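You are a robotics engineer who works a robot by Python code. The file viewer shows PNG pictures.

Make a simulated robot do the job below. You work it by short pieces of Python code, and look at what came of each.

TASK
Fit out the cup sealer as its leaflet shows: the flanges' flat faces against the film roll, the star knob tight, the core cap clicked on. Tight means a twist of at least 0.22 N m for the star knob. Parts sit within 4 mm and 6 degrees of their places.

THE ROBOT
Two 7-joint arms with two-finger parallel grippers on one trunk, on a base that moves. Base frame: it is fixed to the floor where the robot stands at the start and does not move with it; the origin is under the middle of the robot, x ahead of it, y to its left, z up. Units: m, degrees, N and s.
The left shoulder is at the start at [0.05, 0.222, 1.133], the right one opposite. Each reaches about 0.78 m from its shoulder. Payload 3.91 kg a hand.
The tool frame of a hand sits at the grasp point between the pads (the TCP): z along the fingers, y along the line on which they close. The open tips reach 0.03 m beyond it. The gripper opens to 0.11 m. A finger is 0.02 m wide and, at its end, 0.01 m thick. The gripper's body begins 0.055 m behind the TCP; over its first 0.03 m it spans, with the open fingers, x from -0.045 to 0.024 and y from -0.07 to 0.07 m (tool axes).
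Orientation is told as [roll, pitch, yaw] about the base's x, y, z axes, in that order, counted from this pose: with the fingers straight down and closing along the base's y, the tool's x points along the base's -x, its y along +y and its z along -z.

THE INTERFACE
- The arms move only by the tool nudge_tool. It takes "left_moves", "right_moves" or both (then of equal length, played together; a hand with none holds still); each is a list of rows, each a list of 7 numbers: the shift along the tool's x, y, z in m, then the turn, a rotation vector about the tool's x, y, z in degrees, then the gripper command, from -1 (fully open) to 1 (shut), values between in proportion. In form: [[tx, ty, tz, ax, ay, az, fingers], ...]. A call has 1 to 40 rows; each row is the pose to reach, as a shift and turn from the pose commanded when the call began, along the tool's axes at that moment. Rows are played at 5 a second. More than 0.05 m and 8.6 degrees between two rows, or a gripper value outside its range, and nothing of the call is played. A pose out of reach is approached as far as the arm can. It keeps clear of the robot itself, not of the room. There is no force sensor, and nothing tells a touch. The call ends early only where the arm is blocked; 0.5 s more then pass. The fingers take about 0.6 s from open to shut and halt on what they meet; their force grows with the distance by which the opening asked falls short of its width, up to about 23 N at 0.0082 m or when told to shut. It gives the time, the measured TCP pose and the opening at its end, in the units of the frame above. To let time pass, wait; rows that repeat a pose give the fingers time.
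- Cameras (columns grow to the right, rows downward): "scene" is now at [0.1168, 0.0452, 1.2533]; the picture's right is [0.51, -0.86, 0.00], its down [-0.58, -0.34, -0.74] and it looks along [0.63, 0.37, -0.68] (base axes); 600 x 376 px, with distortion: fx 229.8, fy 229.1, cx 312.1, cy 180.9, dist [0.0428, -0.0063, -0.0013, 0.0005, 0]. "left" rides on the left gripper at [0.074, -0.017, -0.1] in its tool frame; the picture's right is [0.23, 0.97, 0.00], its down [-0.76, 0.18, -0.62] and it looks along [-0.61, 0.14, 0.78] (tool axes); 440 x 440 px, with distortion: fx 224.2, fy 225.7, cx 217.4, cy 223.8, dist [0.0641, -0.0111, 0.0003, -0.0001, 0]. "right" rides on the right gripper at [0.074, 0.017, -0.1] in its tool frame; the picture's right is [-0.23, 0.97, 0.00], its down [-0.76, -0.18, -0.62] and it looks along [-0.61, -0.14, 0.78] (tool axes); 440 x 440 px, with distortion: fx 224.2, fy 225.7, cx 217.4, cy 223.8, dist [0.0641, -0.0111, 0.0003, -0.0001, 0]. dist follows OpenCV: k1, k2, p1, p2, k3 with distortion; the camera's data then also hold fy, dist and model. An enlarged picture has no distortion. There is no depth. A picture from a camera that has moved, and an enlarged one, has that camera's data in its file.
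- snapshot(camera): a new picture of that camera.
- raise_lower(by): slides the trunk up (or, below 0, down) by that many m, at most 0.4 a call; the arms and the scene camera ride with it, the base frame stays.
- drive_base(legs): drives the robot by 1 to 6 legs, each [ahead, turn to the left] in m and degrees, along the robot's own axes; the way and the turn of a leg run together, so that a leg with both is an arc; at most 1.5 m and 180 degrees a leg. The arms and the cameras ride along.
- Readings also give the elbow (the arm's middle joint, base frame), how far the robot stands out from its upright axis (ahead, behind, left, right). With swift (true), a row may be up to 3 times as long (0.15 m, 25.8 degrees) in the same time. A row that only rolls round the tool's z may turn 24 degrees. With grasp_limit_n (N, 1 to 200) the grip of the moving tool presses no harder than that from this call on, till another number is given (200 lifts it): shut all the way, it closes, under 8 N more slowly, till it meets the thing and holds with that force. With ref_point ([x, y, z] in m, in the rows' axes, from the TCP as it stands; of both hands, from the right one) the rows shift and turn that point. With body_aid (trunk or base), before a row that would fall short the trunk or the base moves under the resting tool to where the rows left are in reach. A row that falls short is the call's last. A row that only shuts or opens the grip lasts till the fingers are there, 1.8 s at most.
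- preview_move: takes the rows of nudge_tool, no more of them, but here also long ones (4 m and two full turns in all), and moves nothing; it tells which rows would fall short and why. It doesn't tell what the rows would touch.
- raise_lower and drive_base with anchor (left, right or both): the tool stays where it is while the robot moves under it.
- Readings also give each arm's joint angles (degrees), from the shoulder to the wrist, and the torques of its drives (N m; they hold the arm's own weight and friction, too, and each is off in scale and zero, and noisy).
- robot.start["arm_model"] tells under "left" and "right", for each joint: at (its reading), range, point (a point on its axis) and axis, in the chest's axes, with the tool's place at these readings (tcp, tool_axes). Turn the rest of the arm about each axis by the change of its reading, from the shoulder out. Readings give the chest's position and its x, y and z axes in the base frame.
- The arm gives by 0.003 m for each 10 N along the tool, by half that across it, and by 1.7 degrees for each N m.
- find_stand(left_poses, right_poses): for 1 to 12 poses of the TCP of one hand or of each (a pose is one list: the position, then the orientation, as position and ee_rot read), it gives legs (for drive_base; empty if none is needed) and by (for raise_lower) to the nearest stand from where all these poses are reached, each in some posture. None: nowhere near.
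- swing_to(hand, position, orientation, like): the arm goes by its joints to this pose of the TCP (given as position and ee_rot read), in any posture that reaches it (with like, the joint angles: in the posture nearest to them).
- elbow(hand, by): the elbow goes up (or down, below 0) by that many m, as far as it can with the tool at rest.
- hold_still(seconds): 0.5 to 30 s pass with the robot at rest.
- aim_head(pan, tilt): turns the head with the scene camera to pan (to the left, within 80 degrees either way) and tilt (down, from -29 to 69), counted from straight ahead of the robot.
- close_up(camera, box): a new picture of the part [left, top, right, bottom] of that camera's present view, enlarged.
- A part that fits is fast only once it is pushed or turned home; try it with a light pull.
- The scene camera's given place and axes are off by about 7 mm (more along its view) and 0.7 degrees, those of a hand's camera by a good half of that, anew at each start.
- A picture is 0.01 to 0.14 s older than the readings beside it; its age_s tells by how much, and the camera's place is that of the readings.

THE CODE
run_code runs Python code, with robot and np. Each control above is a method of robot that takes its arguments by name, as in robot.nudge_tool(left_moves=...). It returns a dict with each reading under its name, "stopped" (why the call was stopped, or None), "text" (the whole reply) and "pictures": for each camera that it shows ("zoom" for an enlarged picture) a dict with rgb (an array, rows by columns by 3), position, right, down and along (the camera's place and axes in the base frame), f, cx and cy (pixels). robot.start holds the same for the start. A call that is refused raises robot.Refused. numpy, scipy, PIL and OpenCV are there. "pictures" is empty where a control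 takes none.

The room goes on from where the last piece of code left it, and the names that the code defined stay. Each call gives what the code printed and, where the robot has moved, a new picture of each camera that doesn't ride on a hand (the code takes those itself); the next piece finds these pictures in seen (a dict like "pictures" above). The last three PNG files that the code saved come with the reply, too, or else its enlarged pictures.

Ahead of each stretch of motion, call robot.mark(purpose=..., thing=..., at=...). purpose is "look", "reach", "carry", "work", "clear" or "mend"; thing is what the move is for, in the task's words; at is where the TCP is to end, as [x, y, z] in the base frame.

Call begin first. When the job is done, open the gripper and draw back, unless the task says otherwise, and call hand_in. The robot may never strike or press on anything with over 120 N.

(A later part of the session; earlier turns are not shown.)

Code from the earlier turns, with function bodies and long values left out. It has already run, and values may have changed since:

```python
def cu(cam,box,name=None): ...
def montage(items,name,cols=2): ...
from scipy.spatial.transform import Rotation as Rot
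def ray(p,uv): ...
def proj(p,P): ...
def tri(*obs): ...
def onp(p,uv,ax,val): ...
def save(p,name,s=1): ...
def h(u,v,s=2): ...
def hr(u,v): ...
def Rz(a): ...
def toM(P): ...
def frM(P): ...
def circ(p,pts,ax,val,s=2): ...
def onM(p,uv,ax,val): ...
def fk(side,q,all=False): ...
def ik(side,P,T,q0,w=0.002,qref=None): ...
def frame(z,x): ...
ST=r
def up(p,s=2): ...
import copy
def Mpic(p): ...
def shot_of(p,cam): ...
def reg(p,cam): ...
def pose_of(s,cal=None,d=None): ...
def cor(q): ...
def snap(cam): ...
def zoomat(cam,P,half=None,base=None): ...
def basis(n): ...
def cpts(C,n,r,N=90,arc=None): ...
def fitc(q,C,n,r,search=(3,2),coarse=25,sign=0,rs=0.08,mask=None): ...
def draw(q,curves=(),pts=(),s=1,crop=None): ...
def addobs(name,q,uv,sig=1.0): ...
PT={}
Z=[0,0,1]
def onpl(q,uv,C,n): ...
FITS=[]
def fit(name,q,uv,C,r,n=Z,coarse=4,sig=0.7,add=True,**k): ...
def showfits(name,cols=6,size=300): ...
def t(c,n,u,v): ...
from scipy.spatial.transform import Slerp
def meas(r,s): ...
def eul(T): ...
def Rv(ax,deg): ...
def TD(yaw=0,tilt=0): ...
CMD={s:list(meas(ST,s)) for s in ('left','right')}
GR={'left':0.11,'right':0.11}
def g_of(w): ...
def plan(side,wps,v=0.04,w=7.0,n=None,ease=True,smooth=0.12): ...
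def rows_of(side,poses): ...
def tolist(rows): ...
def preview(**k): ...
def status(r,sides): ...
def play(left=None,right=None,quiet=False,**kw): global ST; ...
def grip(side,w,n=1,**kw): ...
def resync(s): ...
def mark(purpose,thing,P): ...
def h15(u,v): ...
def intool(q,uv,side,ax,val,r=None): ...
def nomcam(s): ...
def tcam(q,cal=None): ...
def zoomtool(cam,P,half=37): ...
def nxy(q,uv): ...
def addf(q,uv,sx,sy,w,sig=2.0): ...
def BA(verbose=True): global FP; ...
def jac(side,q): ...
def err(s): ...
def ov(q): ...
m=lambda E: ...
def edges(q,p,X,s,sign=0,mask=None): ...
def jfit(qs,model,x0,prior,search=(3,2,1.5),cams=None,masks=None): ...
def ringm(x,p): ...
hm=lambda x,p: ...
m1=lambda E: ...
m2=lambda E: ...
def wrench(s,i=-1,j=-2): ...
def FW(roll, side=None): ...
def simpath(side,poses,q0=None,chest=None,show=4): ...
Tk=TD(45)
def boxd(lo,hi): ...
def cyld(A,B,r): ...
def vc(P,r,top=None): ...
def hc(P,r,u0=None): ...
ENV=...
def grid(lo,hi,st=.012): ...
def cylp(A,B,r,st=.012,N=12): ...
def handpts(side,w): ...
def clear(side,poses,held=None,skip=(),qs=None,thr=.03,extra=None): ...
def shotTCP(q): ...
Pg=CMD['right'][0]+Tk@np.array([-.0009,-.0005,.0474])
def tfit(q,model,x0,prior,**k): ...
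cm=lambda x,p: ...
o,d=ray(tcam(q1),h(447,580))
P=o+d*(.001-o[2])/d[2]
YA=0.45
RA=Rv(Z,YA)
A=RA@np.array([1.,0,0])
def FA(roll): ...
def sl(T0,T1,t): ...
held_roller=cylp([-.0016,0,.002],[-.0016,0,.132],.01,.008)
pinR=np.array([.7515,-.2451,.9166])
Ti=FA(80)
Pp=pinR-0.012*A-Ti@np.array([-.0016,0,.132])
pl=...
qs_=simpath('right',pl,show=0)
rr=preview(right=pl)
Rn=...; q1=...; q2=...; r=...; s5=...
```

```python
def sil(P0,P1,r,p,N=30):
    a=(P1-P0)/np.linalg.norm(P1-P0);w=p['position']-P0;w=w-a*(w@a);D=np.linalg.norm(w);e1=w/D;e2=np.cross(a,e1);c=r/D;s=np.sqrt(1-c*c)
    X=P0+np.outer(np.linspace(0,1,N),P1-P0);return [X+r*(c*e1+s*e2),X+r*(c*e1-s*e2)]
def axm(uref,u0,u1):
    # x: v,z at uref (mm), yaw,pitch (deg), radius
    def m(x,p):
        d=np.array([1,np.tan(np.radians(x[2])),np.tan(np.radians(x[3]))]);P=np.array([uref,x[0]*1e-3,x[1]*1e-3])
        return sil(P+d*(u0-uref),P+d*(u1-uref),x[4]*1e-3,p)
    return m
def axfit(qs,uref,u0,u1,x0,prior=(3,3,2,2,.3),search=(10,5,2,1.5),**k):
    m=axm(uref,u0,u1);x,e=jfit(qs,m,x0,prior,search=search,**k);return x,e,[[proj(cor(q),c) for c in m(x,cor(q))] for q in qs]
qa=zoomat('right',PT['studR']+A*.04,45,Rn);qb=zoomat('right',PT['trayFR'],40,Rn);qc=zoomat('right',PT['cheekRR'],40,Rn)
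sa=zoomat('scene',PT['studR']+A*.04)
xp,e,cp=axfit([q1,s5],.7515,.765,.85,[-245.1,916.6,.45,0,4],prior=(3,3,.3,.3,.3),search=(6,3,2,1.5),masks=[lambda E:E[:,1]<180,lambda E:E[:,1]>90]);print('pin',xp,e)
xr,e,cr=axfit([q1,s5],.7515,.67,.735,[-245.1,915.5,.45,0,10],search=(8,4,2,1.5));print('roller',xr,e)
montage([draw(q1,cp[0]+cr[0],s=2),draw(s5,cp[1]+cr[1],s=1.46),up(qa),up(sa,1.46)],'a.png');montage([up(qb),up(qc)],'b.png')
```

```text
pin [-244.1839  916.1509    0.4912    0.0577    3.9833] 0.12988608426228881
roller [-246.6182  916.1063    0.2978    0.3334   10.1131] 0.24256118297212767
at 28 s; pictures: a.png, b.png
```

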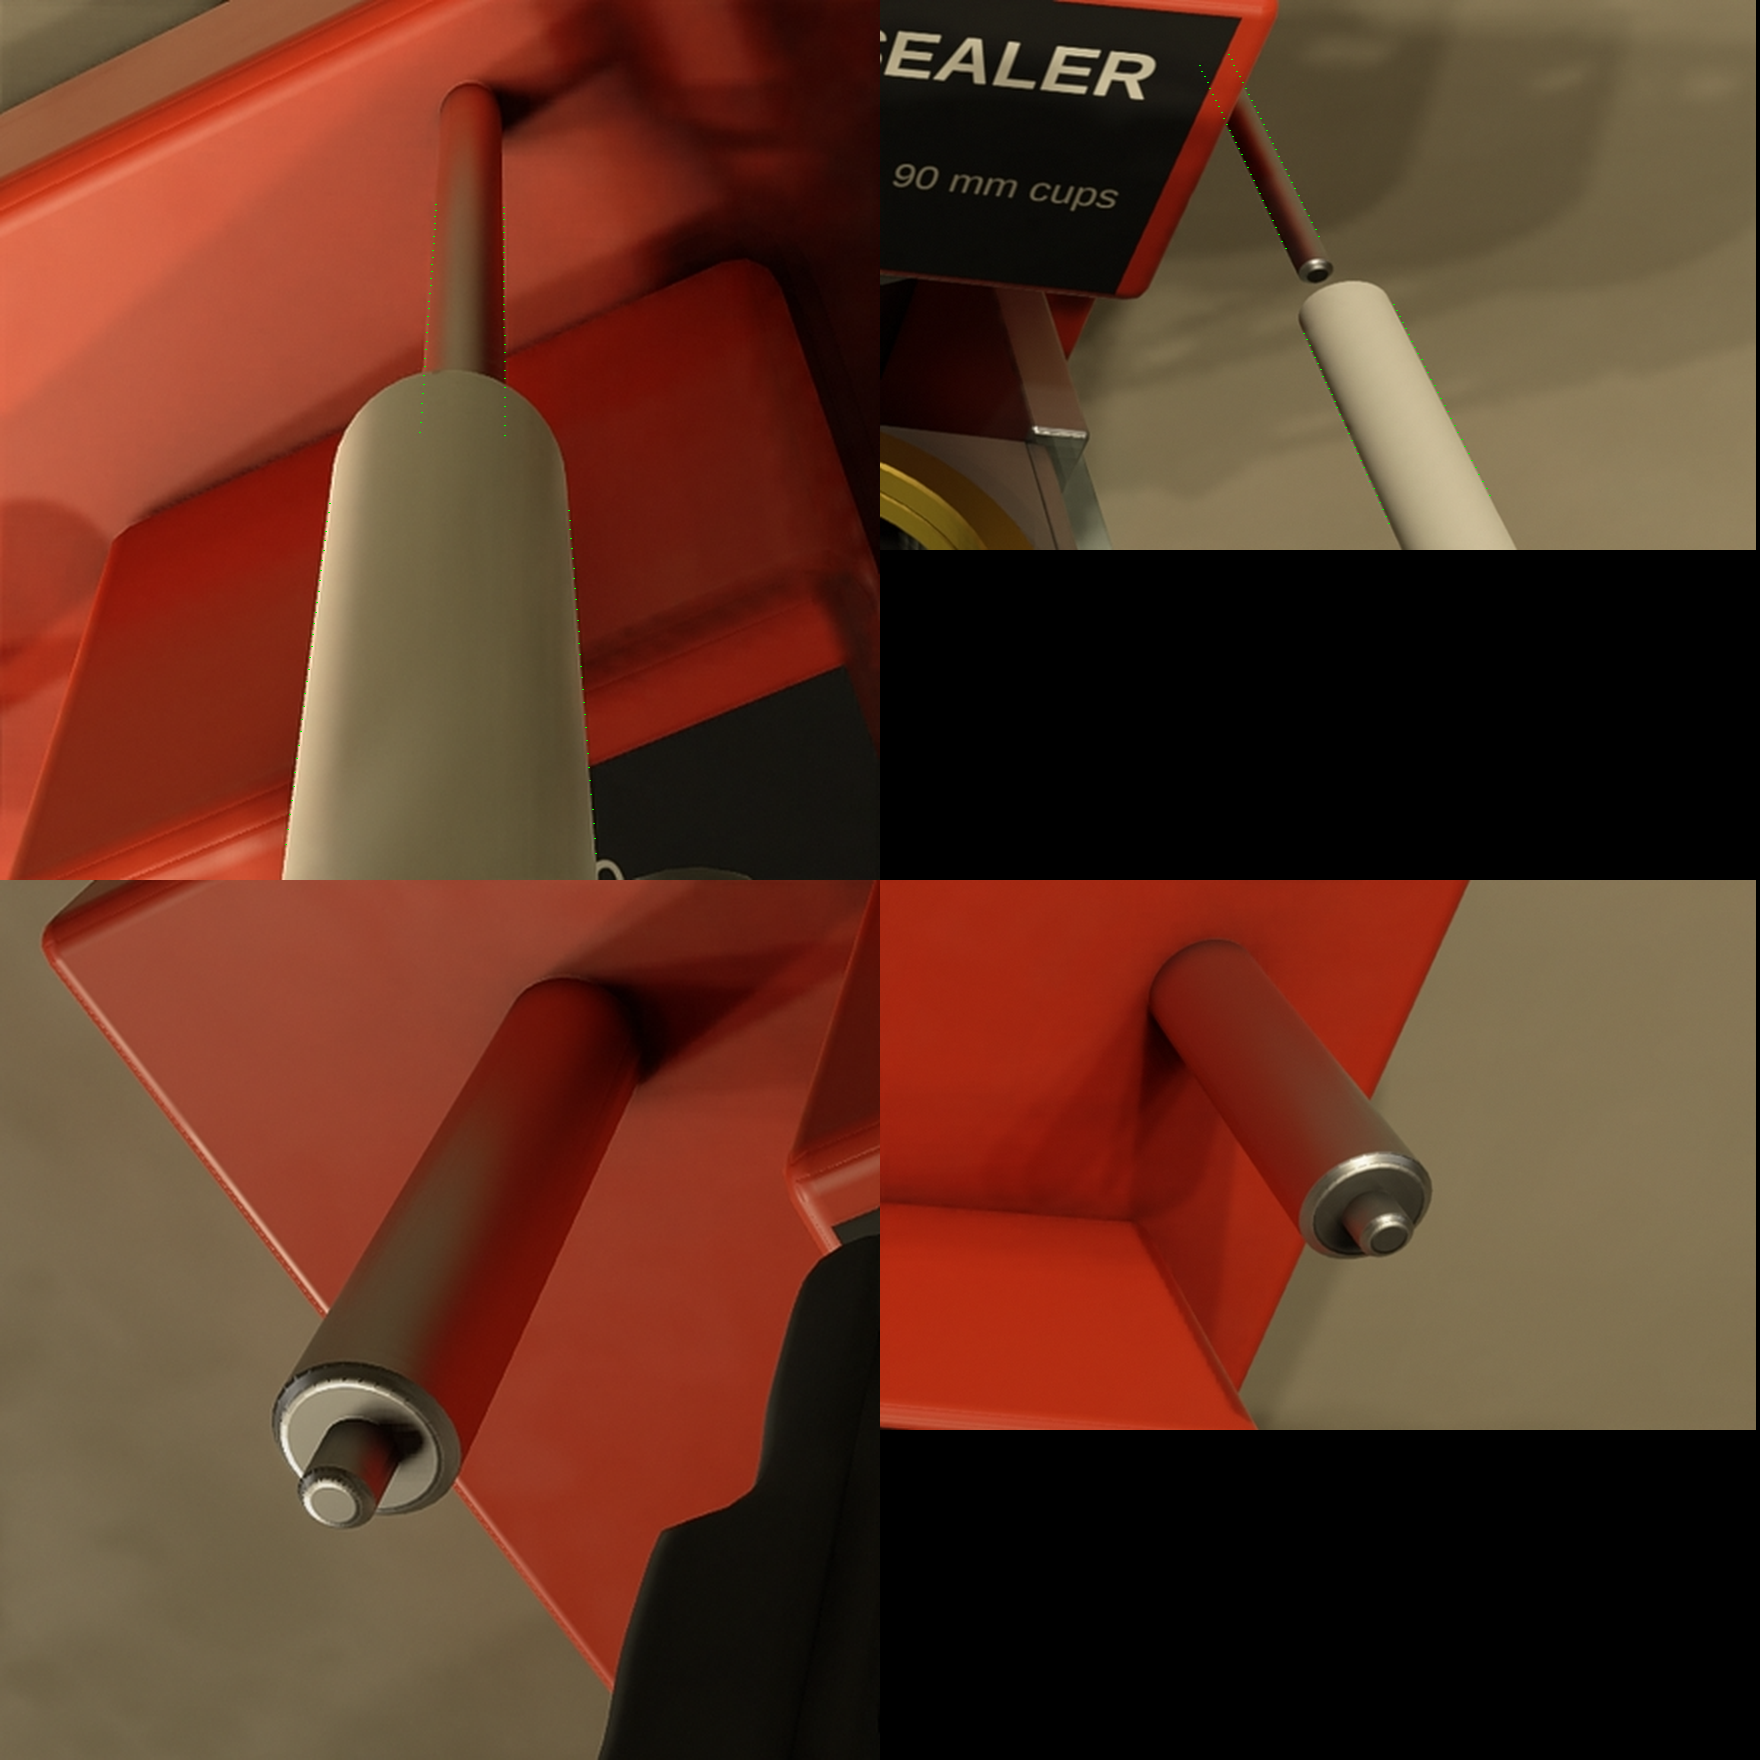

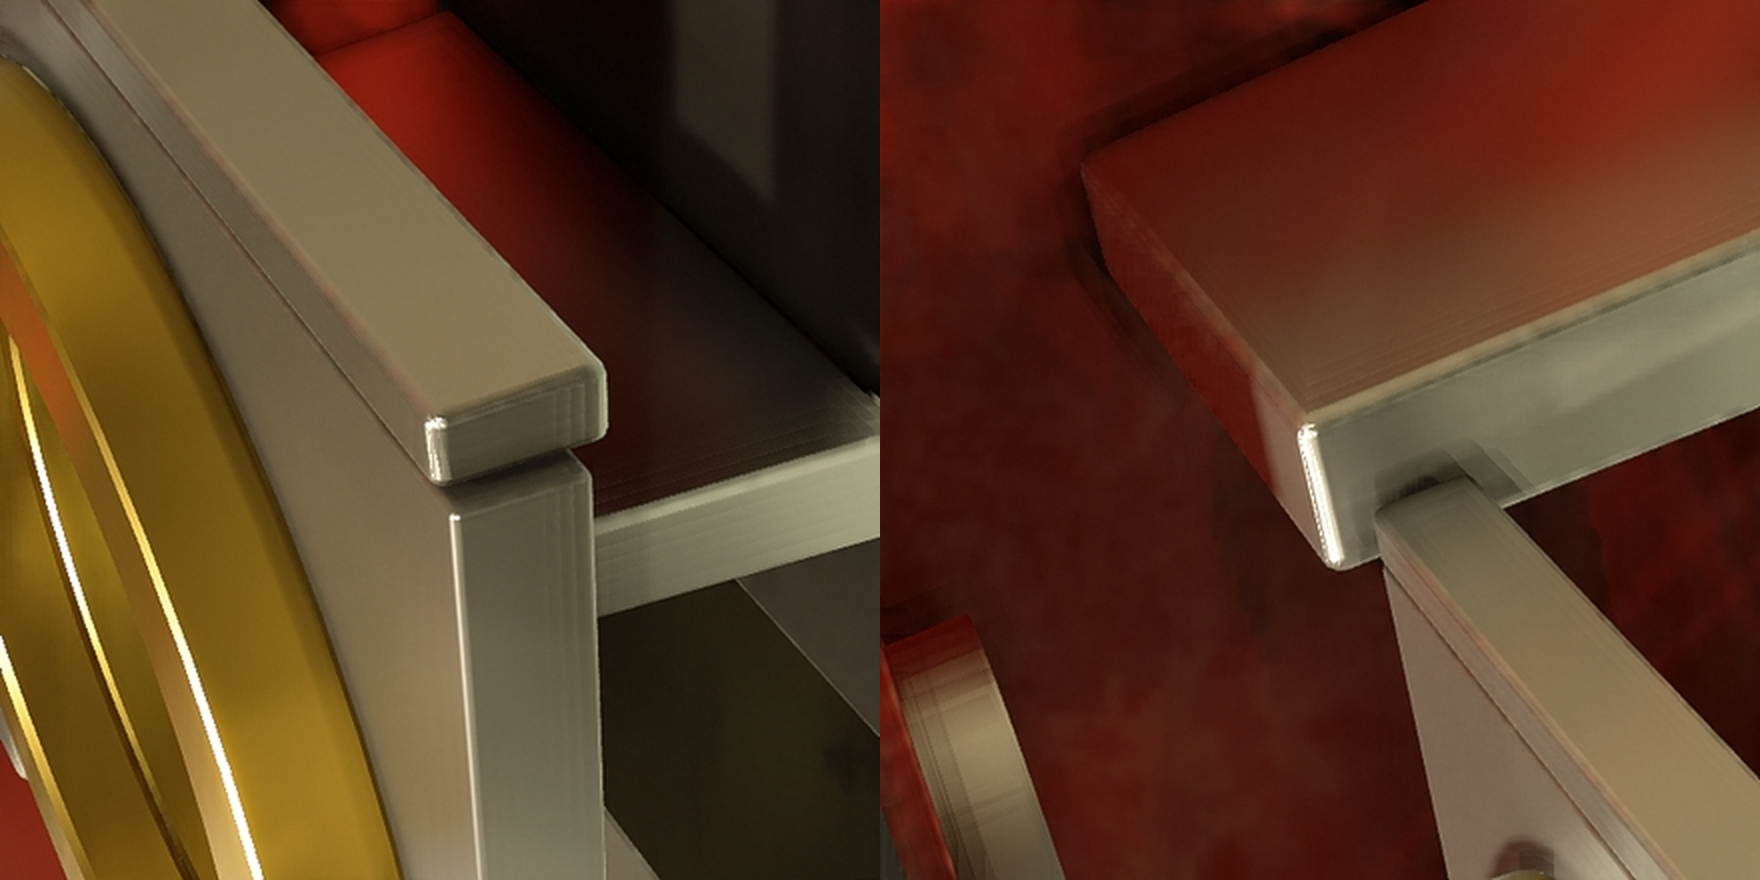

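```python
addobs('studR',qa,h(332,1502-880),1.);addobs('studR',sa,h(1389-880,1238-880,1.46),1.);addobs('pinR',s5,h(1317-880,275,1.46),1.)
addobs('trayFR',qb,h(432,418),3);addobs('cheekRR',qc,h(1304-880,422),3);addobs('cheekRR',s5,h(1087-880,436,1.46),1.5)
addobs('spRb',qa,h(577,1033-880),3);addobs('spRb',sa,h(1205-880,989-880,1.46),2)
BA(['studR','spRb','pinR','pinL','cheekRR','trayFR'])
P0=CMD['right'][0]+[0,(xp[0]-xr[0])*1e-3,(xp[1]-xr[1])*1e-3]
mark('carry','roller',P0+A*.035)
r=play(right=plan('right',[(P0+A*.004,Ti),(P0+A*.035,Ti)],v=.007,smooth=.05));print(wrench('right').round(1))
q1=zoomtool('right',[0,0,.14]);s5=zoomat('scene',pinR);montage([up(q1),up(s5,1.46)],'a.png')
```

```text
rms 0.43 0.84 shot rms 0.37 finger [0.0097 0.0009 0.0291] outliers []
scene [ 0.4  0.9 13. ] [-0.04  0.18 -0.25] sd [1.  1.4 1. ] [0.14 0.11 0.1 ]
left [-0.2  2.  10.3] [-0.09 -0.1  -0.02] sd [0.3 0.5 0.6] [0.12 0.11 0.08]
right [ 3.3 -0.9  0.6] [ 0.13 -0.16  0.23] sd [0.3 0.5 0.7] [0.11 0.1  0.08]
studR [ 0.7448 -0.2072  1.0505] [0.9 0.7 0.8]
spRb [ 0.8891 -0.2073  1.0493] [2.  1.  1.1]
pinR [ 0.7536 -0.2453  0.9154] [3.9 2.2 2.8]
pinL [ 0.7497 -0.0189  0.9172] [1.4 0.6 1.4]
cheekRR [ 0.7665 -0.2161  0.8389] [1.1 0.7 1. ]
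trayFR [ 0.6333 -0.2066  0.8345] [0.7 0.6 0.8]
right at [ 0.643  -0.2458  0.9156] err mm [ 0.5 -0.7 -0.8] deg [ 0.1  0.1 -0. ] w 0.0188 
  q [72.9, 58.8, -120.9, 121.1, -43.6, -77.2, 42.7] tau [9.61, 0.18, 6.18, 2.86, -0.87, -0.42, -0.1] elbow [ 0.38 -0.47  1.08]
t 29.4 stopped None chest z 1.1369
[-4.4 -4.7 -0.4  0.  -0.   0.9]
at 29 s; pictures: scene, a.png
```

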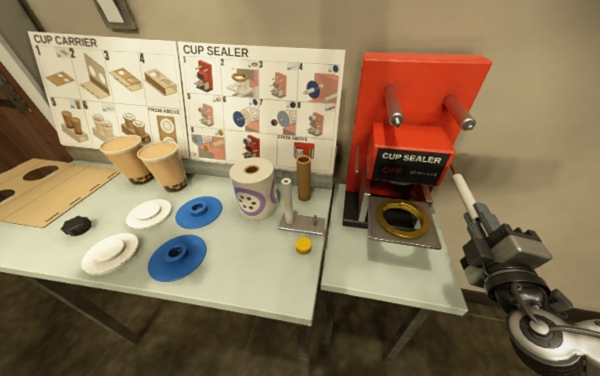

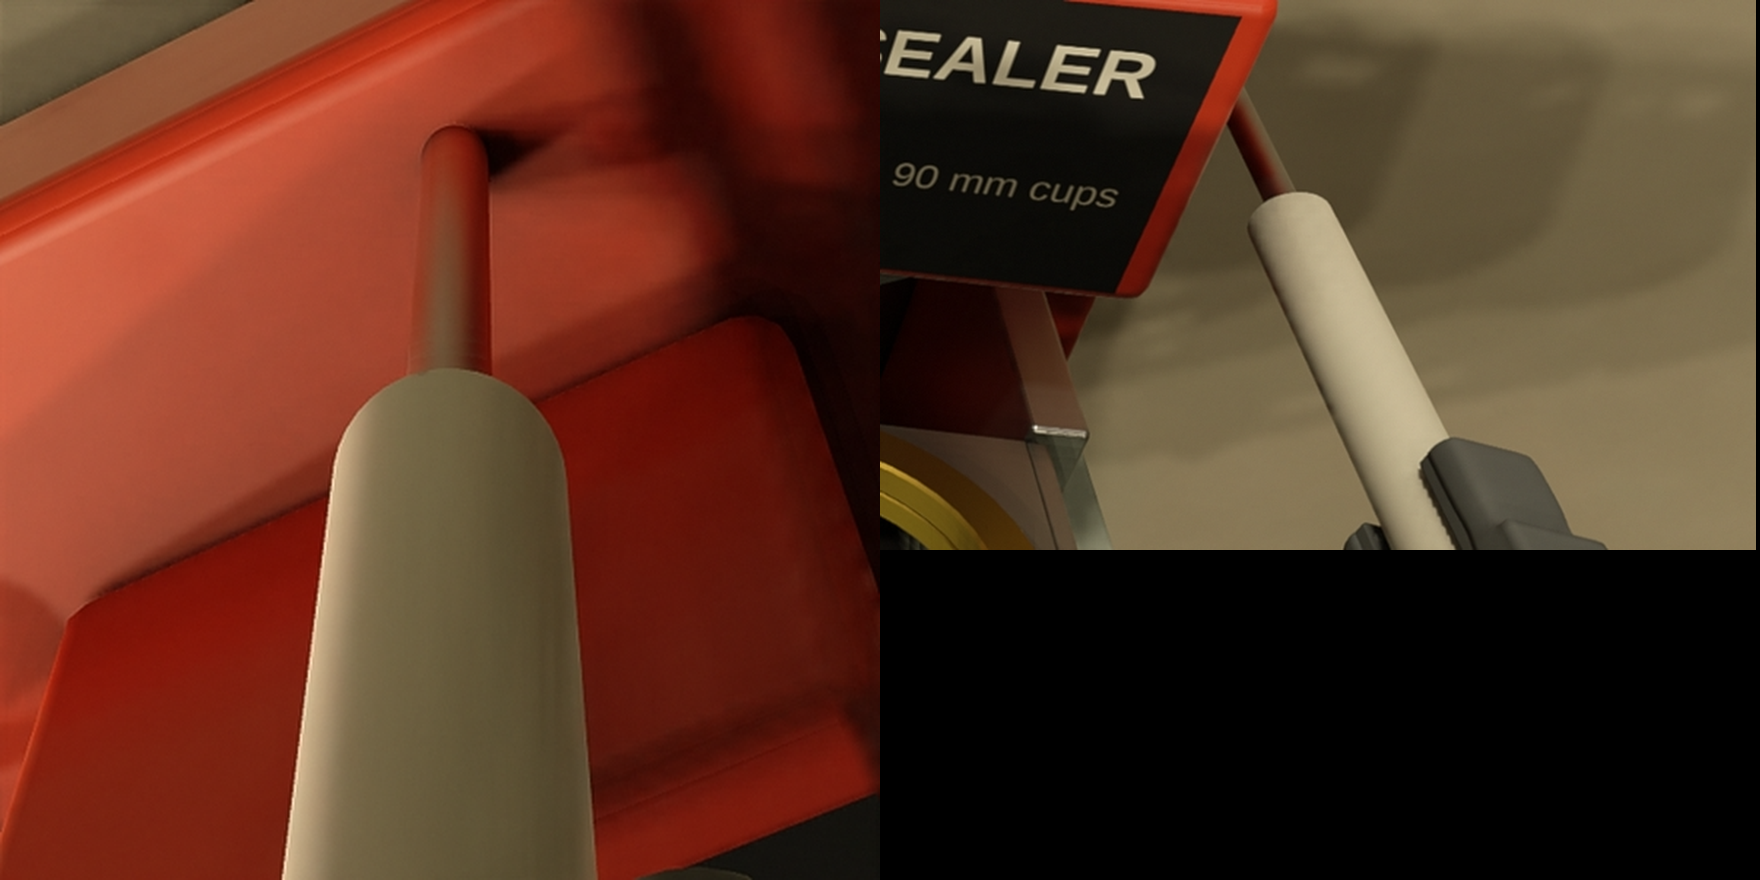

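```python
P0=CMD['right'][0];Pe=P0+A*.1145
mark('work','roller',Pe)
pl=[(P0+A*d,Ti,0.0) for d in (.01,.028,.048,.068,.086,.099,.107,.1115,.1145)]
r=play(right=pl);print(wrench('right').round(1))
q1=zoomtool('right',[0,0,.13]);q2=zoomtool('right',[0,0,.0]);s5=zoomat('scene',pinR);montage([up(q1),up(q2),up(s5,1.46)],'a.png')
```

```text
right at [ 0.7557 -0.2445  0.9139] err mm [-1.3 -0.3 -2.5] deg [0.1 0.  0.1] w 0.0188 
  q [76.0, 48.3, -114.9, 98.7, -36.3, -62.7, 47.6] tau [12.0, -0.83, 7.42, 1.09, -0.88, -0.14, -0.1] elbow [ 0.42 -0.44  1.07]
t 31.5 stopped None chest z 1.1355
[-11.2  -1.2   0.5   0.   -0.1  -0. ]
at 32 s; pictures: scene, a.png
```

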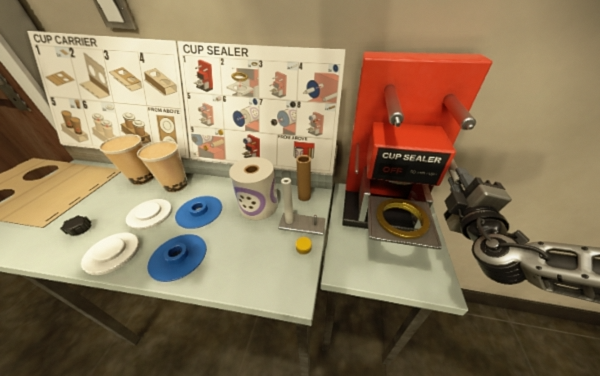

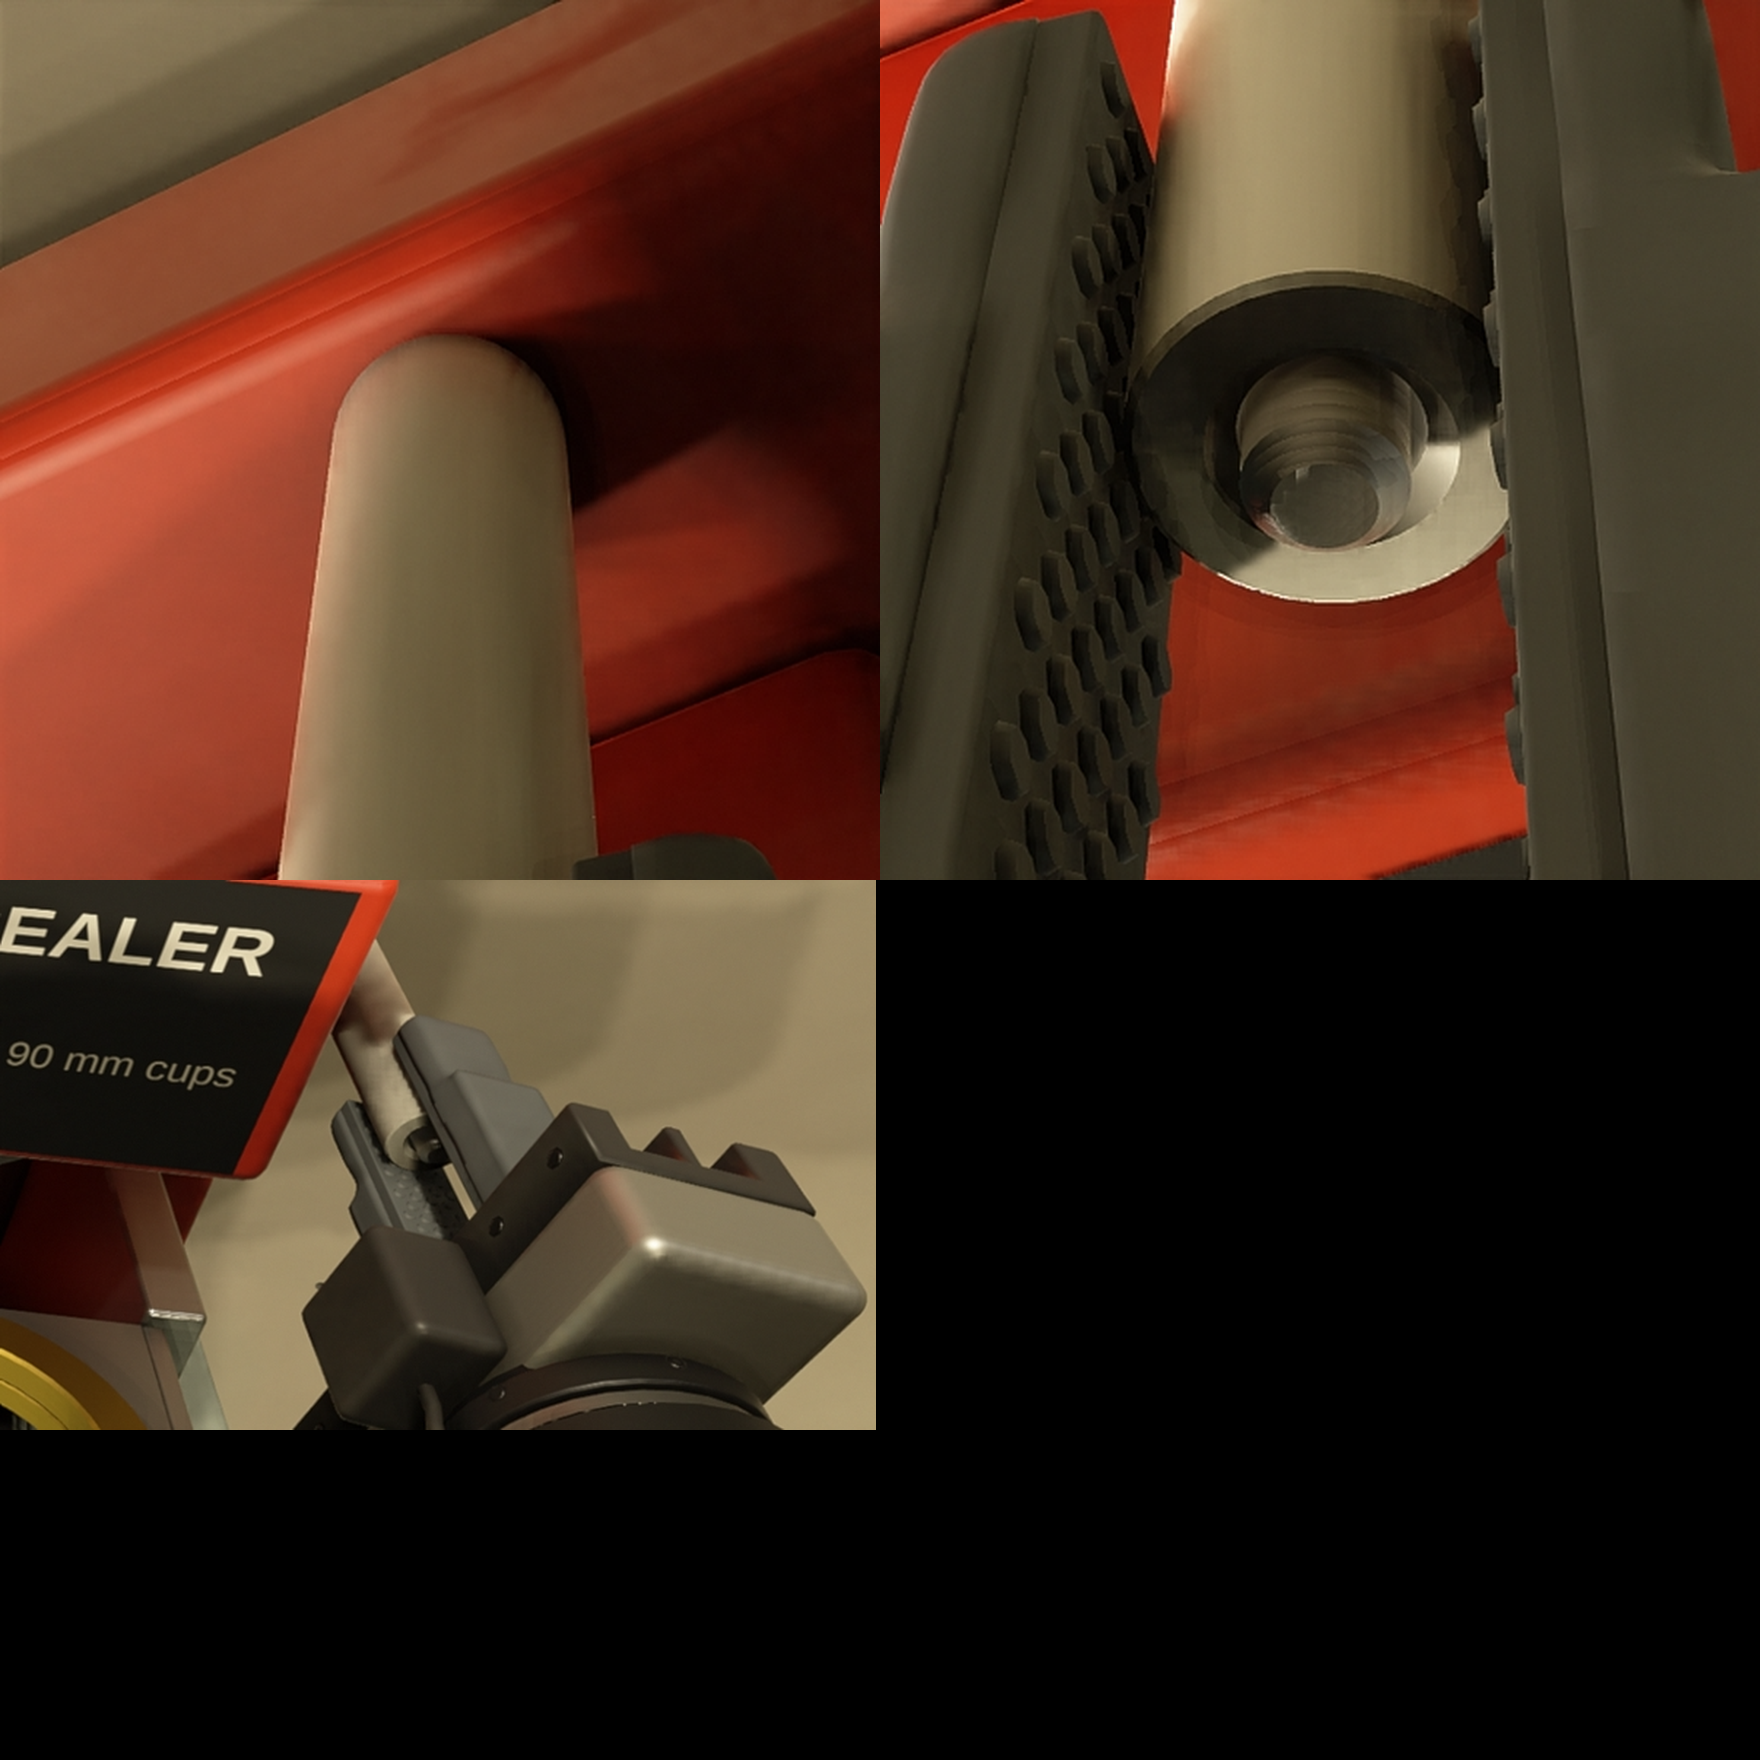

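```python
del ENV['rollerR'];ENV['pinR']=hc(pinR,.01)
rL=PT['rollerL'];pinL=PT['pinL'].copy();pinL[2]=.9166
print(CMD['left'][0],ST['left_joint angles'])
def simT(side,wps,q0=None,c0=None,show=4,**k):
    old=copy.deepcopy(CMD[side])
    if c0 is not None:CMD[side]=list(c0)
    pl=plan(side,wps,**k);CMD[side]=old
    return pl,simpath(side,pl,q0,show=show)
for yaw,roll in ((0,-45),(45,180),(90,180)):
    print('yaw',yaw,'roll',roll)
    Tk=TD(yaw);Ti=FA(roll);Pp=pinL-.144*A
    pl,q_=simT('left',[(rL+[0,0,.06],Tk),(rL,Tk),(rL+[0,0,.05],Tk),([.59,.07,.99],sl(Tk,Ti,.4)),(Pp,Ti),(Pp+.148*A,Ti)],show=5)
```

```text
[0.4296 0.3016 1.2638] [6.6, 127.8, 35.9, 104.1, -38.1, 112.8, -144.0]
yaw 0 roll -45
0 [0.443 0.292 1.249] [   4.  129.   36.  106.  -39.  109. -143.] 0.0 0.0 [0.22 0.44 1.33]
5 [0.56  0.205 1.116] [ -25.  144.   38.  106.  -44.   78. -139.] 0.0 0.0 [0.34 0.38 1.35]
9 [0.645 0.142 1.005] [ -65.  146.   66.   93.  -70.   79. -127.] 4.8 1.3 [0.45 0.37 1.24]
10 [0.657 0.134 0.987] [ -65.  146.   63.   94.  -70.   74. -127.] 13.8 3.6 [0.45 0.37 1.24]
11 [0.661 0.128 0.978] [ -65.  146.   62.   95.  -71.   71. -127.] 18.3 4.7 [0.45 0.37 1.24]
12 [0.657 0.124 0.975] [ -65.  146.   62.   97.  -74.   70. -125.] 18.3 4.7 [0.45 0.37 1.24]
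13 [0.65  0.118 0.98 ] [ -65.  146.   64.  101.  -79.   71. -121.] 16.2 4.2 [0.45 0.37 1.24]
14 [0.64  0.11  0.989] [ -65.  146.   67.  105.  -85.   72. -117.] 14.4 3.8 [0.45 0.37 1.24]
15 [0.627 0.1   0.99 ] [ -65.  146.   68.  112.  -92.   73. -111.] 15.3 4.0 [0.45 0.37 1.24]
16 [0.614 0.089 0.99 ] [ -65.  146.   68.  118. -100.   74. -106.] 18.3 4.8 [0.45 0.37 1.24]
17 [0.604 0.079 0.988] [ -65.  146.   68.  123. -108.   75. -101.] 23.7 6.2 [0.45 0.37 1.24]
18 [0.598 0.068 0.984] [ -65.  146.   67.  128. -116.   75.  -98.] 31.0 8.1 [0.45 0.37 1.24]
19 [0.594 0.058 0.979] [ -65.  146.   65.  132. -124.   75.  -96.] 39.6 10.3 [0.45 0.37 1.24]
20 [0.594 0.047 0.971] [ -65.  146.   62.  134. -132.   74.  -95.] 49.4 12.7 [0.45 0.37 1.24]
21 [0.596 0.037 0.963] [ -65.  146.   59.  136. -141.   73.  -94.] 59.9 15.3 [0.45 0.37 1.23]
22 [0.598 0.026 0.954] [ -65.  146.   55.  137. -150.   72.  -94.] 70.8 17.9 [0.45 0.37 1.23]
23 [0.6   0.016 0.946] [ -65.  146.   52.  138. -158.   71.  -94.] 81.9 20.5 [0.45 0.37 1.23]
24 [0.601 0.005 0.937] [ -65.  146.   50.  138. -163.   70.  -96.] 93.3 23.2 [0.45 0.37 1.23]
25 [ 0.607 -0.005  0.929] [ -65.  146.   51.  137. -163.   69. -100.] 104.0 26.2 [0.45 0.37 1.23]
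26 [ 0.62  -0.012  0.923] [ -65.  146.   51.  134. -163.   66. -104.] 112.4 28.7 [0.45 0.37 1.23]
27 [ 0.642 -0.017  0.919] [ -65.  146.   52.  131. -163.   63. -107.] 119.0 30.5 [0.45 0.37 1.23]
28 [ 0.672 -0.019  0.917] [ -65.  146.   51.  127. -163.   59. -109.] 124.9 31.3 [0.45 0.37 1.23]
29 [ 0.71  -0.019  0.917] [ -65.  146.   51.  122. -163.   53. -110.] 131.8 31.2 [0.45 0.37 1.23]
30 [ 0.74  -0.019  0.917] [ -65.  146.   51.  118. -163.   49. -111.] 138.9 31.1 [0.45 0.37 1.23]
31 [ 0.754 -0.019  0.917] [ -65.  146.   51.  116. -163.   48. -111.] 142.8 31.0 [0.45 0.37 1.23]
yaw 45 roll 180
0 [0.442 0.292 1.249] [   4.  129.   35.  106.  -39.  109. -141.] 0.0 0.0 [0.22 0.44 1.33]
5 [0.558 0.207 1.119] [ -22.  146.   34.  107.  -41.   76. -117.] 0.0 0.0 [0.33 0.37 1.36]
9 [0.643 0.144 1.01 ] [-65. 146.  67.  93. -70.  80. -86.] 3.0 0.8 [0.45 0.37 1.24]
10 [0.655 0.135 0.989] [-65. 146.  64.  94. -70.  74. -84.] 12.4 3.3 [0.45 0.37 1.24]
11 [0.661 0.13  0.98 ] [-65. 146.  62.  94. -70.  71. -82.] 17.3 4.5 [0.45 0.37 1.24]
12 [0.66  0.126 0.975] [-65. 146.  61.  95. -70.  69. -80.] 16.6 4.3 [0.45 0.37 1.24]
13 [0.656 0.123 0.978] [-65. 146.  62.  95. -69.  68. -77.] 11.8 3.0 [0.45 0.37 1.24]
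14 [0.65  0.118 0.987] [-65. 146.  63.  96. -69.  67. -73.] 4.4 1.1 [0.45 0.37 1.24]
15 [0.642 0.111 0.989] [-65. 145.  63.  99. -70.  64. -67.] 0.0 0.0 [0.45 0.37 1.24]
20 [0.601 0.078 0.989] [ -64.  133.   62.  124. -101.   40.  -16.] 0.0 0.0 [0.42 0.42 1.22]
25 [0.595 0.044 0.969] [ -65.  144.   50.  134. -163.   47.   68.] 6.1 3.5 [0.45 0.38 1.23]
26 [0.596 0.037 0.963] [ -65.  146.   50.  134. -163.   51.   74.] 14.4 6.7 [0.45 0.37 1.23]
27 [0.597 0.03  0.957] [ -65.  146.   51.  134. -163.   53.   79.] 26.7 9.9 [0.45 0.37 1.23]
28 [0.598 0.023 0.952] [ -65.  146.   51.  135. -163.   55.   84.] 39.4 13.1 [0.45 0.37 1.23]
29 [0.599 0.016 0.946] [ -65.  146.   52.  135. -163.   57.   89.] 52.4 16.3 [0.45 0.37 1.23]
30 [0.601 0.009 0.941] [ -65.  146.   52.  135. -163.   59.   95.] 65.3 19.5 [0.45 0.37 1.23]
31 [0.602 0.003 0.935] [ -65.  146.   52.  136. -163.   61.  100.] 78.3 22.6 [0.45 0.37 1.23]
32 [ 0.603 -0.004  0.929] [ -65.  146.   52.  136. -163.   63.  105.] 91.2 25.6 [0.45 0.37 1.23]
33 [ 0.608 -0.01   0.924] [ -65.  146.   52.  135. -163.   64.  110.] 102.7 28.2 [0.45 0.37 1.23]
34 [ 0.622 -0.015  0.921] [ -65.  146.   52.  134. -163.   64.  113.] 111.7 29.9 [0.45 0.37 1.23]
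35 [ 0.644 -0.018  0.918] [ -65.  146.   52.  131. -163.   62.  115.] 118.9 31.0 [0.45 0.37 1.23]
36 [ 0.674 -0.019  0.917] [ -65.  146.   51.  127. -163.   58.  116.] 125.1 31.4 [0.45 0.37 1.23]
37 [ 0.711 -0.019  0.917] [ -65.  146.   51.  122. -163.   53.  115.] 132.0 31.2 [0.45 0.37 1.23]
38 [ 0.74  -0.019  0.917] [ -65.  146.   51.  118. -163.   49.  114.] 138.9 31.1 [0.45 0.37 1.23]
39 [ 0.754 -0.019  0.917] [ -65.  146.   51.  116. -163.   48.  114.] 142.8 31.0 [0.45 0.37 1.23]
yaw 90 roll 180
0 [0.44  0.294 1.253] [   5.  129.   35.  105.  -38.  109. -140.] 0.0 0.0 [0.22 0.44 1.33]
5 [0.53  0.227 1.15 ] [ -12.  144.   29.  109.  -38.   80. -106.] 0.0 0.0 [0.29 0.38 1.37]
10 [0.621 0.16  1.047] [-52. 146.  57.  96. -60.  79. -56.] 0.0 0.0 [0.43 0.37 1.28]
12 [0.65  0.139 1.   ] [-65. 146.  65.  93. -70.  77. -42.] 8.3 2.2 [0.45 0.37 1.24]
13 [0.659 0.133 0.985] [-65. 146.  63.  94. -70.  73. -39.] 15.3 4.0 [0.45 0.37 1.24]
14 [0.661 0.128 0.978] [-65. 146.  62.  95. -70.  70. -37.] 17.7 4.6 [0.45 0.37 1.24]
15 [0.658 0.125 0.975] [-65. 146.  62.  96. -71.  68. -34.] 14.9 3.8 [0.45 0.37 1.24]
16 [0.652 0.12  0.981] [-65. 146.  63.  97. -72.  68. -29.] 8.4 2.1 [0.45 0.37 1.24]
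20 [0.612 0.087 0.99 ] [-63. 140.  63. 119. -96.  53.  11.] 0.0 0.0 [0.43 0.39 1.24]
25 [0.595 0.044 0.969] [ -65.  146.   52.  135. -156.   56.   84.] 10.5 2.3 [0.45 0.37 1.23]
26 [0.596 0.035 0.962] [ -65.  146.   50.  136. -163.   57.   92.] 23.9 5.2 [0.45 0.37 1.23]
27 [0.598 0.027 0.955] [ -65.  146.   50.  136. -163.   59.   96.] 38.6 9.1 [0.45 0.37 1.23]
28 [0.599 0.018 0.948] [ -65.  146.   51.  136. -163.   60.  100.] 53.6 13.4 [0.45 0.37 1.23]
29 [0.601 0.009 0.941] [ -65.  146.   51.  136. -163.   62.  104.] 68.8 17.7 [0.45 0.37 1.23]
30 [0.602 0.001 0.933] [ -65.  146.   52.  136. -163.   63.  108.] 84.1 22.1 [0.45 0.37 1.23]
31 [ 0.607 -0.007  0.927] [ -65.  146.   52.  136. -163.   64.  112.] 98.2 26.0 [0.45 0.37 1.23]
32 [ 0.62  -0.013  0.922] [ -65.  146.   52.  134. -163.   64.  114.] 109.2 28.8 [0.45 0.37 1.23]
33 [ 0.642 -0.017  0.919] [ -65.  146.   52.  131. -163.   62.  116.] 117.7 30.5 [0.45 0.37 1.23]
34 [ 0.672 -0.019  0.917] [ -65.  146.   51.  127. -163.   58.  116.] 124.7 31.3 [0.45 0.37 1.23]
35 [ 0.71  -0.019  0.917] [ -65.  146.   51.  122. -163.   53.  115.] 131.8 31.2 [0.45 0.37 1.23]
36 [ 0.74  -0.019  0.917] [ -65.  146.   51.  118. -163.   49.  114.] 138.8 31.1 [0.45 0.37 1.23]
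37 [ 0.754 -0.019  0.917] [ -65.  146.   51.  116. -163.   48.  114.] 142.8 31.0 [0.45 0.37 1.23]
at 32 s; pictures: none, as the robot has not moved
```

```python
ch=np.array([.1675,-.007,ST['chest position'][2]]);q0=np.array(ST['left_joint angles'])
for P,T in (([.60,.17,1.08],TD(-20)),([.55,.22,1.12],TD(-20,20)),([.64,.14,1.04],TD(-30))):
  for qref in ([70,25,-70,75,70,-100,50],[55,45,-60,90,70,-100,30],[70,25,-70,75,-110,100,-130]):
    q1_,e,er=ik('left',np.array(P)-ch,T,qref,w=.0005)
    tr=[fk('left',q0+(q1_-q0)*t,True) for t in np.linspace(0,1,9)]
    print(P,q1_.round(0),round(e*1e3,1));print(np.array([np.r_[x[0]+ch,x[1][:,2],x[2][5]+ch] for x in tr]).round(2)[1:-1])
```

```text
[0.6, 0.17, 1.08] [  92.   40.  -66.  100.   96. -114.   42.] 0.0
[[ 0.47  0.26  1.29  0.25 -0.65 -0.71  0.42  0.38  1.43]
 [ 0.51  0.27  1.37  0.44 -0.9  -0.06  0.43  0.44  1.38]
 [ 0.56  0.35  1.42  0.59 -0.64  0.49  0.45  0.47  1.33]
 [ 0.64  0.42  1.39  0.8  -0.23  0.56  0.49  0.46  1.29]
 [ 0.73  0.41  1.3   0.98 -0.07  0.19  0.54  0.42  1.26]
 [ 0.75  0.31  1.19  0.91 -0.21 -0.36  0.58  0.35  1.25]
 [ 0.7   0.21  1.11  0.51 -0.29 -0.81  0.6   0.26  1.26]]
[0.6, 0.17, 1.08] [  92.   40.  -66.  100.   96. -114.   42.] 0.0
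[[ 0.47  0.26  1.29  0.25 -0.65 -0.71  0.42  0.38  1.43]
 [ 0.51  0.27  1.37  0.44 -0.9  -0.06  0.43  0.44  1.38]
 [ 0.56  0.35  1.42  0.59 -0.64  0.49  0.45  0.47  1.33]
 [ 0.64  0.42  1.39  0.8  -0.23  0.56  0.49  0.46  1.29]
 [ 0.73  0.41  1.3   0.98 -0.07  0.19  0.54  0.42  1.26]
 [ 0.75  0.31  1.19  0.91 -0.21 -0.36  0.58  0.35  1.25]
 [ 0.7   0.21  1.11  0.51 -0.29 -0.81  0.6   0.26  1.26]]
[0.6, 0.17, 1.08] [  92.   40.  -66.  100.  -84.  114. -138.] 0.0
[[ 0.43  0.36  1.24  0.05 -0.14 -0.99  0.42  0.38  1.43]
 [ 0.44  0.39  1.2   0.08 -0.26 -0.96  0.43  0.44  1.38]
 [ 0.46  0.4   1.16  0.06 -0.36 -0.93  0.45  0.47  1.33]
 [ 0.5   0.38  1.12  0.02 -0.42 -0.91  0.49  0.46  1.29]
 [ 0.53  0.34  1.09 -0.04 -0.42 -0.91  0.54  0.42  1.26]
 [ 0.56  0.29  1.08 -0.08 -0.34 -0.93  0.58  0.35  1.25]
 [ 0.59  0.23  1.07 -0.08 -0.2  -0.98  0.6   0.26  1.26]]
[0.55, 0.22, 1.12] [  83.   57.  -45.  122.   94. -111.   43.] 0.0
[[ 0.46  0.24  1.29  0.22 -0.6  -0.77  0.41  0.36  1.43]
 [ 0.48  0.23  1.36  0.38 -0.91 -0.19  0.41  0.4   1.4 ]
 [ 0.52  0.27  1.43  0.51 -0.77  0.37  0.42  0.42  1.36]
 [ 0.57  0.34  1.44  0.7  -0.41  0.59  0.44  0.42  1.33]
 [ 0.63  0.37  1.38  0.92 -0.15  0.37  0.46  0.4   1.31]
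 [ 0.66  0.33  1.28  0.98 -0.17 -0.11  0.48  0.36  1.3 ]
 [ 0.63  0.25  1.18  0.75 -0.27 -0.61  0.49  0.3   1.29]]
[0.55, 0.22, 1.12] [  80.   54.  -40.  122.   92. -114.   43.] 0.0
[[ 0.46  0.24  1.29  0.23 -0.61 -0.76  0.42  0.36  1.43]
 [ 0.48  0.23  1.36  0.38 -0.91 -0.17  0.41  0.4   1.4 ]
 [ 0.52  0.27  1.44  0.52 -0.76  0.39  0.42  0.42  1.36]
 [ 0.57  0.34  1.44  0.7  -0.38  0.6   0.44  0.42  1.33]
 [ 0.63  0.37  1.38  0.92 -0.13  0.37  0.46  0.4   1.31]
 [ 0.66  0.33  1.27  0.98 -0.15 -0.12  0.48  0.36  1.3 ]
 [ 0.63  0.26  1.18  0.74 -0.26 -0.62  0.49  0.3   1.29]]
[0.55, 0.22, 1.12] [  83.   57.  -45.  122.  -86.  111. -137.] 0.0
[[ 0.43  0.35  1.24  0.06 -0.07 -1.    0.41  0.36  1.43]
 [ 0.43  0.37  1.21  0.1  -0.13 -0.99  0.41  0.4   1.4 ]
 [ 0.44  0.38  1.18  0.13 -0.18 -0.97  0.42  0.42  1.36]
 [ 0.46  0.38  1.15  0.15 -0.22 -0.96  0.44  0.42  1.33]
 [ 0.49  0.35  1.13  0.17 -0.24 -0.96  0.46  0.4   1.31]
 [ 0.51  0.32  1.11  0.19 -0.22 -0.96  0.48  0.36  1.3 ]
 [ 0.54  0.27  1.11  0.24 -0.18 -0.95  0.49  0.3   1.29]]
[0.64, 0.14, 1.04] [  84.   31.  -63.   91.   84. -114.   28.] 0.0
[[ 0.48  0.27  1.29  0.27 -0.66 -0.71  0.42  0.39  1.43]
 [ 0.53  0.29  1.37  0.47 -0.88 -0.04  0.44  0.46  1.37]
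 [ 0.59  0.37  1.41  0.63 -0.6   0.49  0.47  0.49  1.31]
 [ 0.67  0.45  1.36  0.83 -0.16  0.54  0.52  0.48  1.26]
 [ 0.76  0.43  1.25  0.99  0.01  0.14  0.57  0.43  1.23]
 [ 0.79  0.32  1.14  0.91 -0.13 -0.4   0.62  0.35  1.21]
 [ 0.74  0.2   1.06  0.5  -0.25 -0.83  0.64  0.25  1.22]]
[0.64, 0.14, 1.04] [  84.   31.  -63.   91.   84. -114.   28.] 0.0
[[ 0.48  0.27  1.29  0.27 -0.66 -0.71  0.42  0.39  1.43]
 [ 0.53  0.29  1.37  0.47 -0.88 -0.04  0.44  0.46  1.37]
 [ 0.59  0.37  1.41  0.63 -0.6   0.49  0.47  0.49  1.31]
 [ 0.67  0.45  1.36  0.83 -0.16  0.54  0.52  0.48  1.26]
 [ 0.76  0.43  1.25  0.99  0.01  0.14  0.57  0.43  1.23]
 [ 0.79  0.32  1.14  0.91 -0.13 -0.4   0.62  0.35  1.21]
 [ 0.74  0.2   1.06  0.5  -0.25 -0.83  0.64  0.25  1.22]]
[0.64, 0.14, 1.04] [  83.   31.  -63.   91.  -96.  114. -152.] 0.0
[[ 0.44  0.36  1.24  0.06 -0.14 -0.99  0.42  0.39  1.43]
 [ 0.45  0.41  1.19  0.09 -0.27 -0.96  0.44  0.46  1.37]
 [ 0.48  0.42  1.14  0.07 -0.38 -0.92  0.47  0.49  1.31]
 [ 0.52  0.39  1.09  0.02 -0.43 -0.9   0.52  0.48  1.26]
 [ 0.56  0.35  1.06 -0.05 -0.43 -0.9   0.57  0.43  1.23]
 [ 0.6   0.28  1.04 -0.1  -0.35 -0.93  0.62  0.35  1.21]
 [ 0.62  0.21  1.03 -0.09 -0.2  -0.97  0.64  0.25  1.22]]
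at 32 s; pictures: none, as the robot has not moved
```

```python
P0,Ti=CMD['right']
Pb=P0-A*.075
mark('clear','roller',Pb)
r=play(right=[(P0-A*.001,Ti,.038),(P0-A*.001,Ti,.038)]+[(P0-A*d,Ti,.038) for d in (.015,.04,.063,.075)])
Ps=np.array([.57,.20,1.09]);Ts=TD(-25,15)
qlike,e,er=ik('left',Ps-ch,Ts,[80,45,-70,105,85,-100,40],w=.0005);print(qlike.round(0),e)
mark('reach','roller',Ps)
try:
    r=robot.swing_to(hand='left',position=frM(Ps).tolist(),orientation=eul(Ts).tolist(),like=[float(x) for x in qlike]);ST=r
    CMD['left']=[Ps,Ts];status(r,['left'])
except robot.Refused as ex: print('refused',ex)
```

```text
right at [ 0.6815 -0.2469  0.9153] err mm [-0.6 -2.2 -1.1] deg [0.1 0.1 0.1] w 0.0377 
  q [73.7, 56.0, -117.4, 114.3, -40.5, -71.7, 43.7] tau [9.08, 0.34, 6.19, 1.74, -0.79, -0.55, -0.09] elbow [ 0.39 -0.46  1.08]
t 33.1 stopped None chest z 1.1357
[  89.   55.  -60.  118.   94. -104.   38.] 1.3792224694298413e-07
left at [0.57   0.1996 1.0903] err mm [ 0.  -0.4  0.3] deg [-0.1  0.  -0.1] w 0.11 
  q [87.2, 53.8, -57.4, 117.8, 93.4, -105.8, 37.9] tau [14.62, -0.24, 3.37, -0.68, -0.03, 0.09, 0.09] elbow [0.41 0.45 1.14]
t 38.7 stopped None chest z 1.1358
at 39 s; pictures: scene
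```

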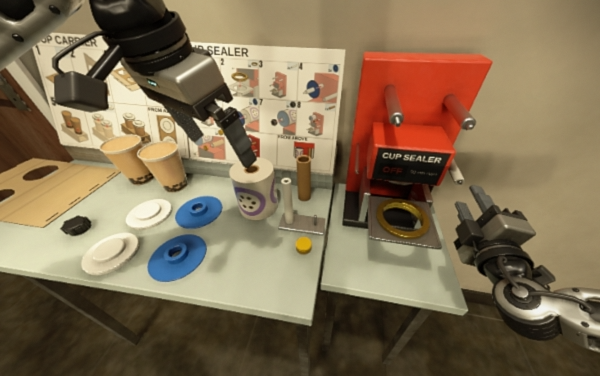

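```python
Ln=snap('left')
for n,rr_,hf,co in (('rollerL',.0099,37,10),('core',.0179,37,10),('cap',.0158,37,8),('discA',.0563,70,10),('discB',.0563,60,10),('roll',.0179,37,10)):
    q=zoomat('left',PT[n],hf,Ln);fit(n,q,None,PT[n],rr_,coarse=co,rs=.01,add=False)
FL=list(FITS);showfits('a.png');save(Ln,'b.png',2)
Tk=TD(-45);Pa=rL+[0,0,.05]
pl=plan('left',[(Pa+[-.005,0.003,.03],Tk,.04),(Pa,Tk,.04)]);qs_=simpath('left',pl,show=2);clear('left',pl,qs=qs_)
held_roller=cylp([0,0,.002],[0,0,.132],.01,.008)
Ti=FA(-80);Pp=pinL-.144*A
c0=copy.deepcopy(CMD['left']);CMD['left']=[rL+[0,0,.002],Tk];GR['left']=0.02
pl2=plan('left',[(rL+[0,0,.05],Tk),([.62,.085,.995],sl(Tk,Ti,.2)),([.595,.03,.965],sl(Tk,Ti,.55)),([.592,-.012,.925],sl(Tk,Ti,.88)),(Pp-.006*A,Ti),(Pp,Ti),(Pp+.148*A,Ti)],v=.035)
q_=simpath('left',pl2,qs_[-1],show=3);clear('left',pl2,held_roller,skip=('rollerL',('held','pinL')),qs=q_);CMD['left']=c0;GR['left']=.11
```

```text
0 [0.583 0.19  1.08 ] [  87.   51.  -59.  114.   92. -106.   34.] 0.0 0.0 [0.42 0.43 1.13]
2 [0.629 0.155 1.043] [  86.   38.  -66.   99.   88. -107.   21.] 0.0 0.0 [0.46 0.38 1.13]
4 [0.662 0.13  1.002] [  84.   30.  -71.   86.   84. -106.   10.] 0.0 0.0 [0.49 0.35 1.12]
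5 [0.664 0.129 0.989] [  83.   29.  -72.   86.   83. -104.    9.] 0.0 0.0 [0.48 0.34 1.11]
clearance mm: [(23, 'fing', 'rollerL', 5)]
0 [0.664 0.129 0.96 ] [  80.   30.  -73.   86.   81. -101.    9.] 0.0 0.0 [0.48 0.35 1.1 ]
3 [0.633 0.096 0.991] [  84.   30.  -75.  103.   73. -102.   20.] 0.0 0.0 [0.48 0.35 1.11]
6 [0.608 0.058 0.98 ] [  84.   25.  -84.  117.   53. -103.   31.] 0.0 0.0 [0.49 0.32 1.11]
9 [0.596 0.025 0.959] [  84.   17.  -98.  122.   30. -107.   38.] 0.0 0.0 [0.51 0.28 1.1 ]
12 [ 0.594 -0.002  0.934] [  83.    7. -115.  118.    8. -111.   44.] 0.0 0.0 [0.51 0.23 1.09]
15 [ 0.624 -0.018  0.919] [  83.    2. -126.  106.   -4. -109.   46.] 0.0 0.0 [0.51 0.21 1.09]
18 [ 0.716 -0.019  0.917] [  84.    2. -127.   89.   -6.  -92.   47.] 0.0 0.0 [0.51 0.21 1.09]
20 [ 0.754 -0.019  0.917] [  84.    1. -127.   81.   -5.  -84.   48.] 0.0 0.0 [0.51 0.2  1.09]
clearance mm: [(4, 'fing', 'pinL', 20), (7, 'held', 'plate', 20), (11, 'body', 'ring', 19), (13, 'fing', 'box', 20), (17, 'body', 'tray', 18), (17, 'held', 'table', 0), (18, 'held', 'box', 20), (30, 'fing', 'roll', 0)]
at 39 s; pictures: a.png, b.png
```

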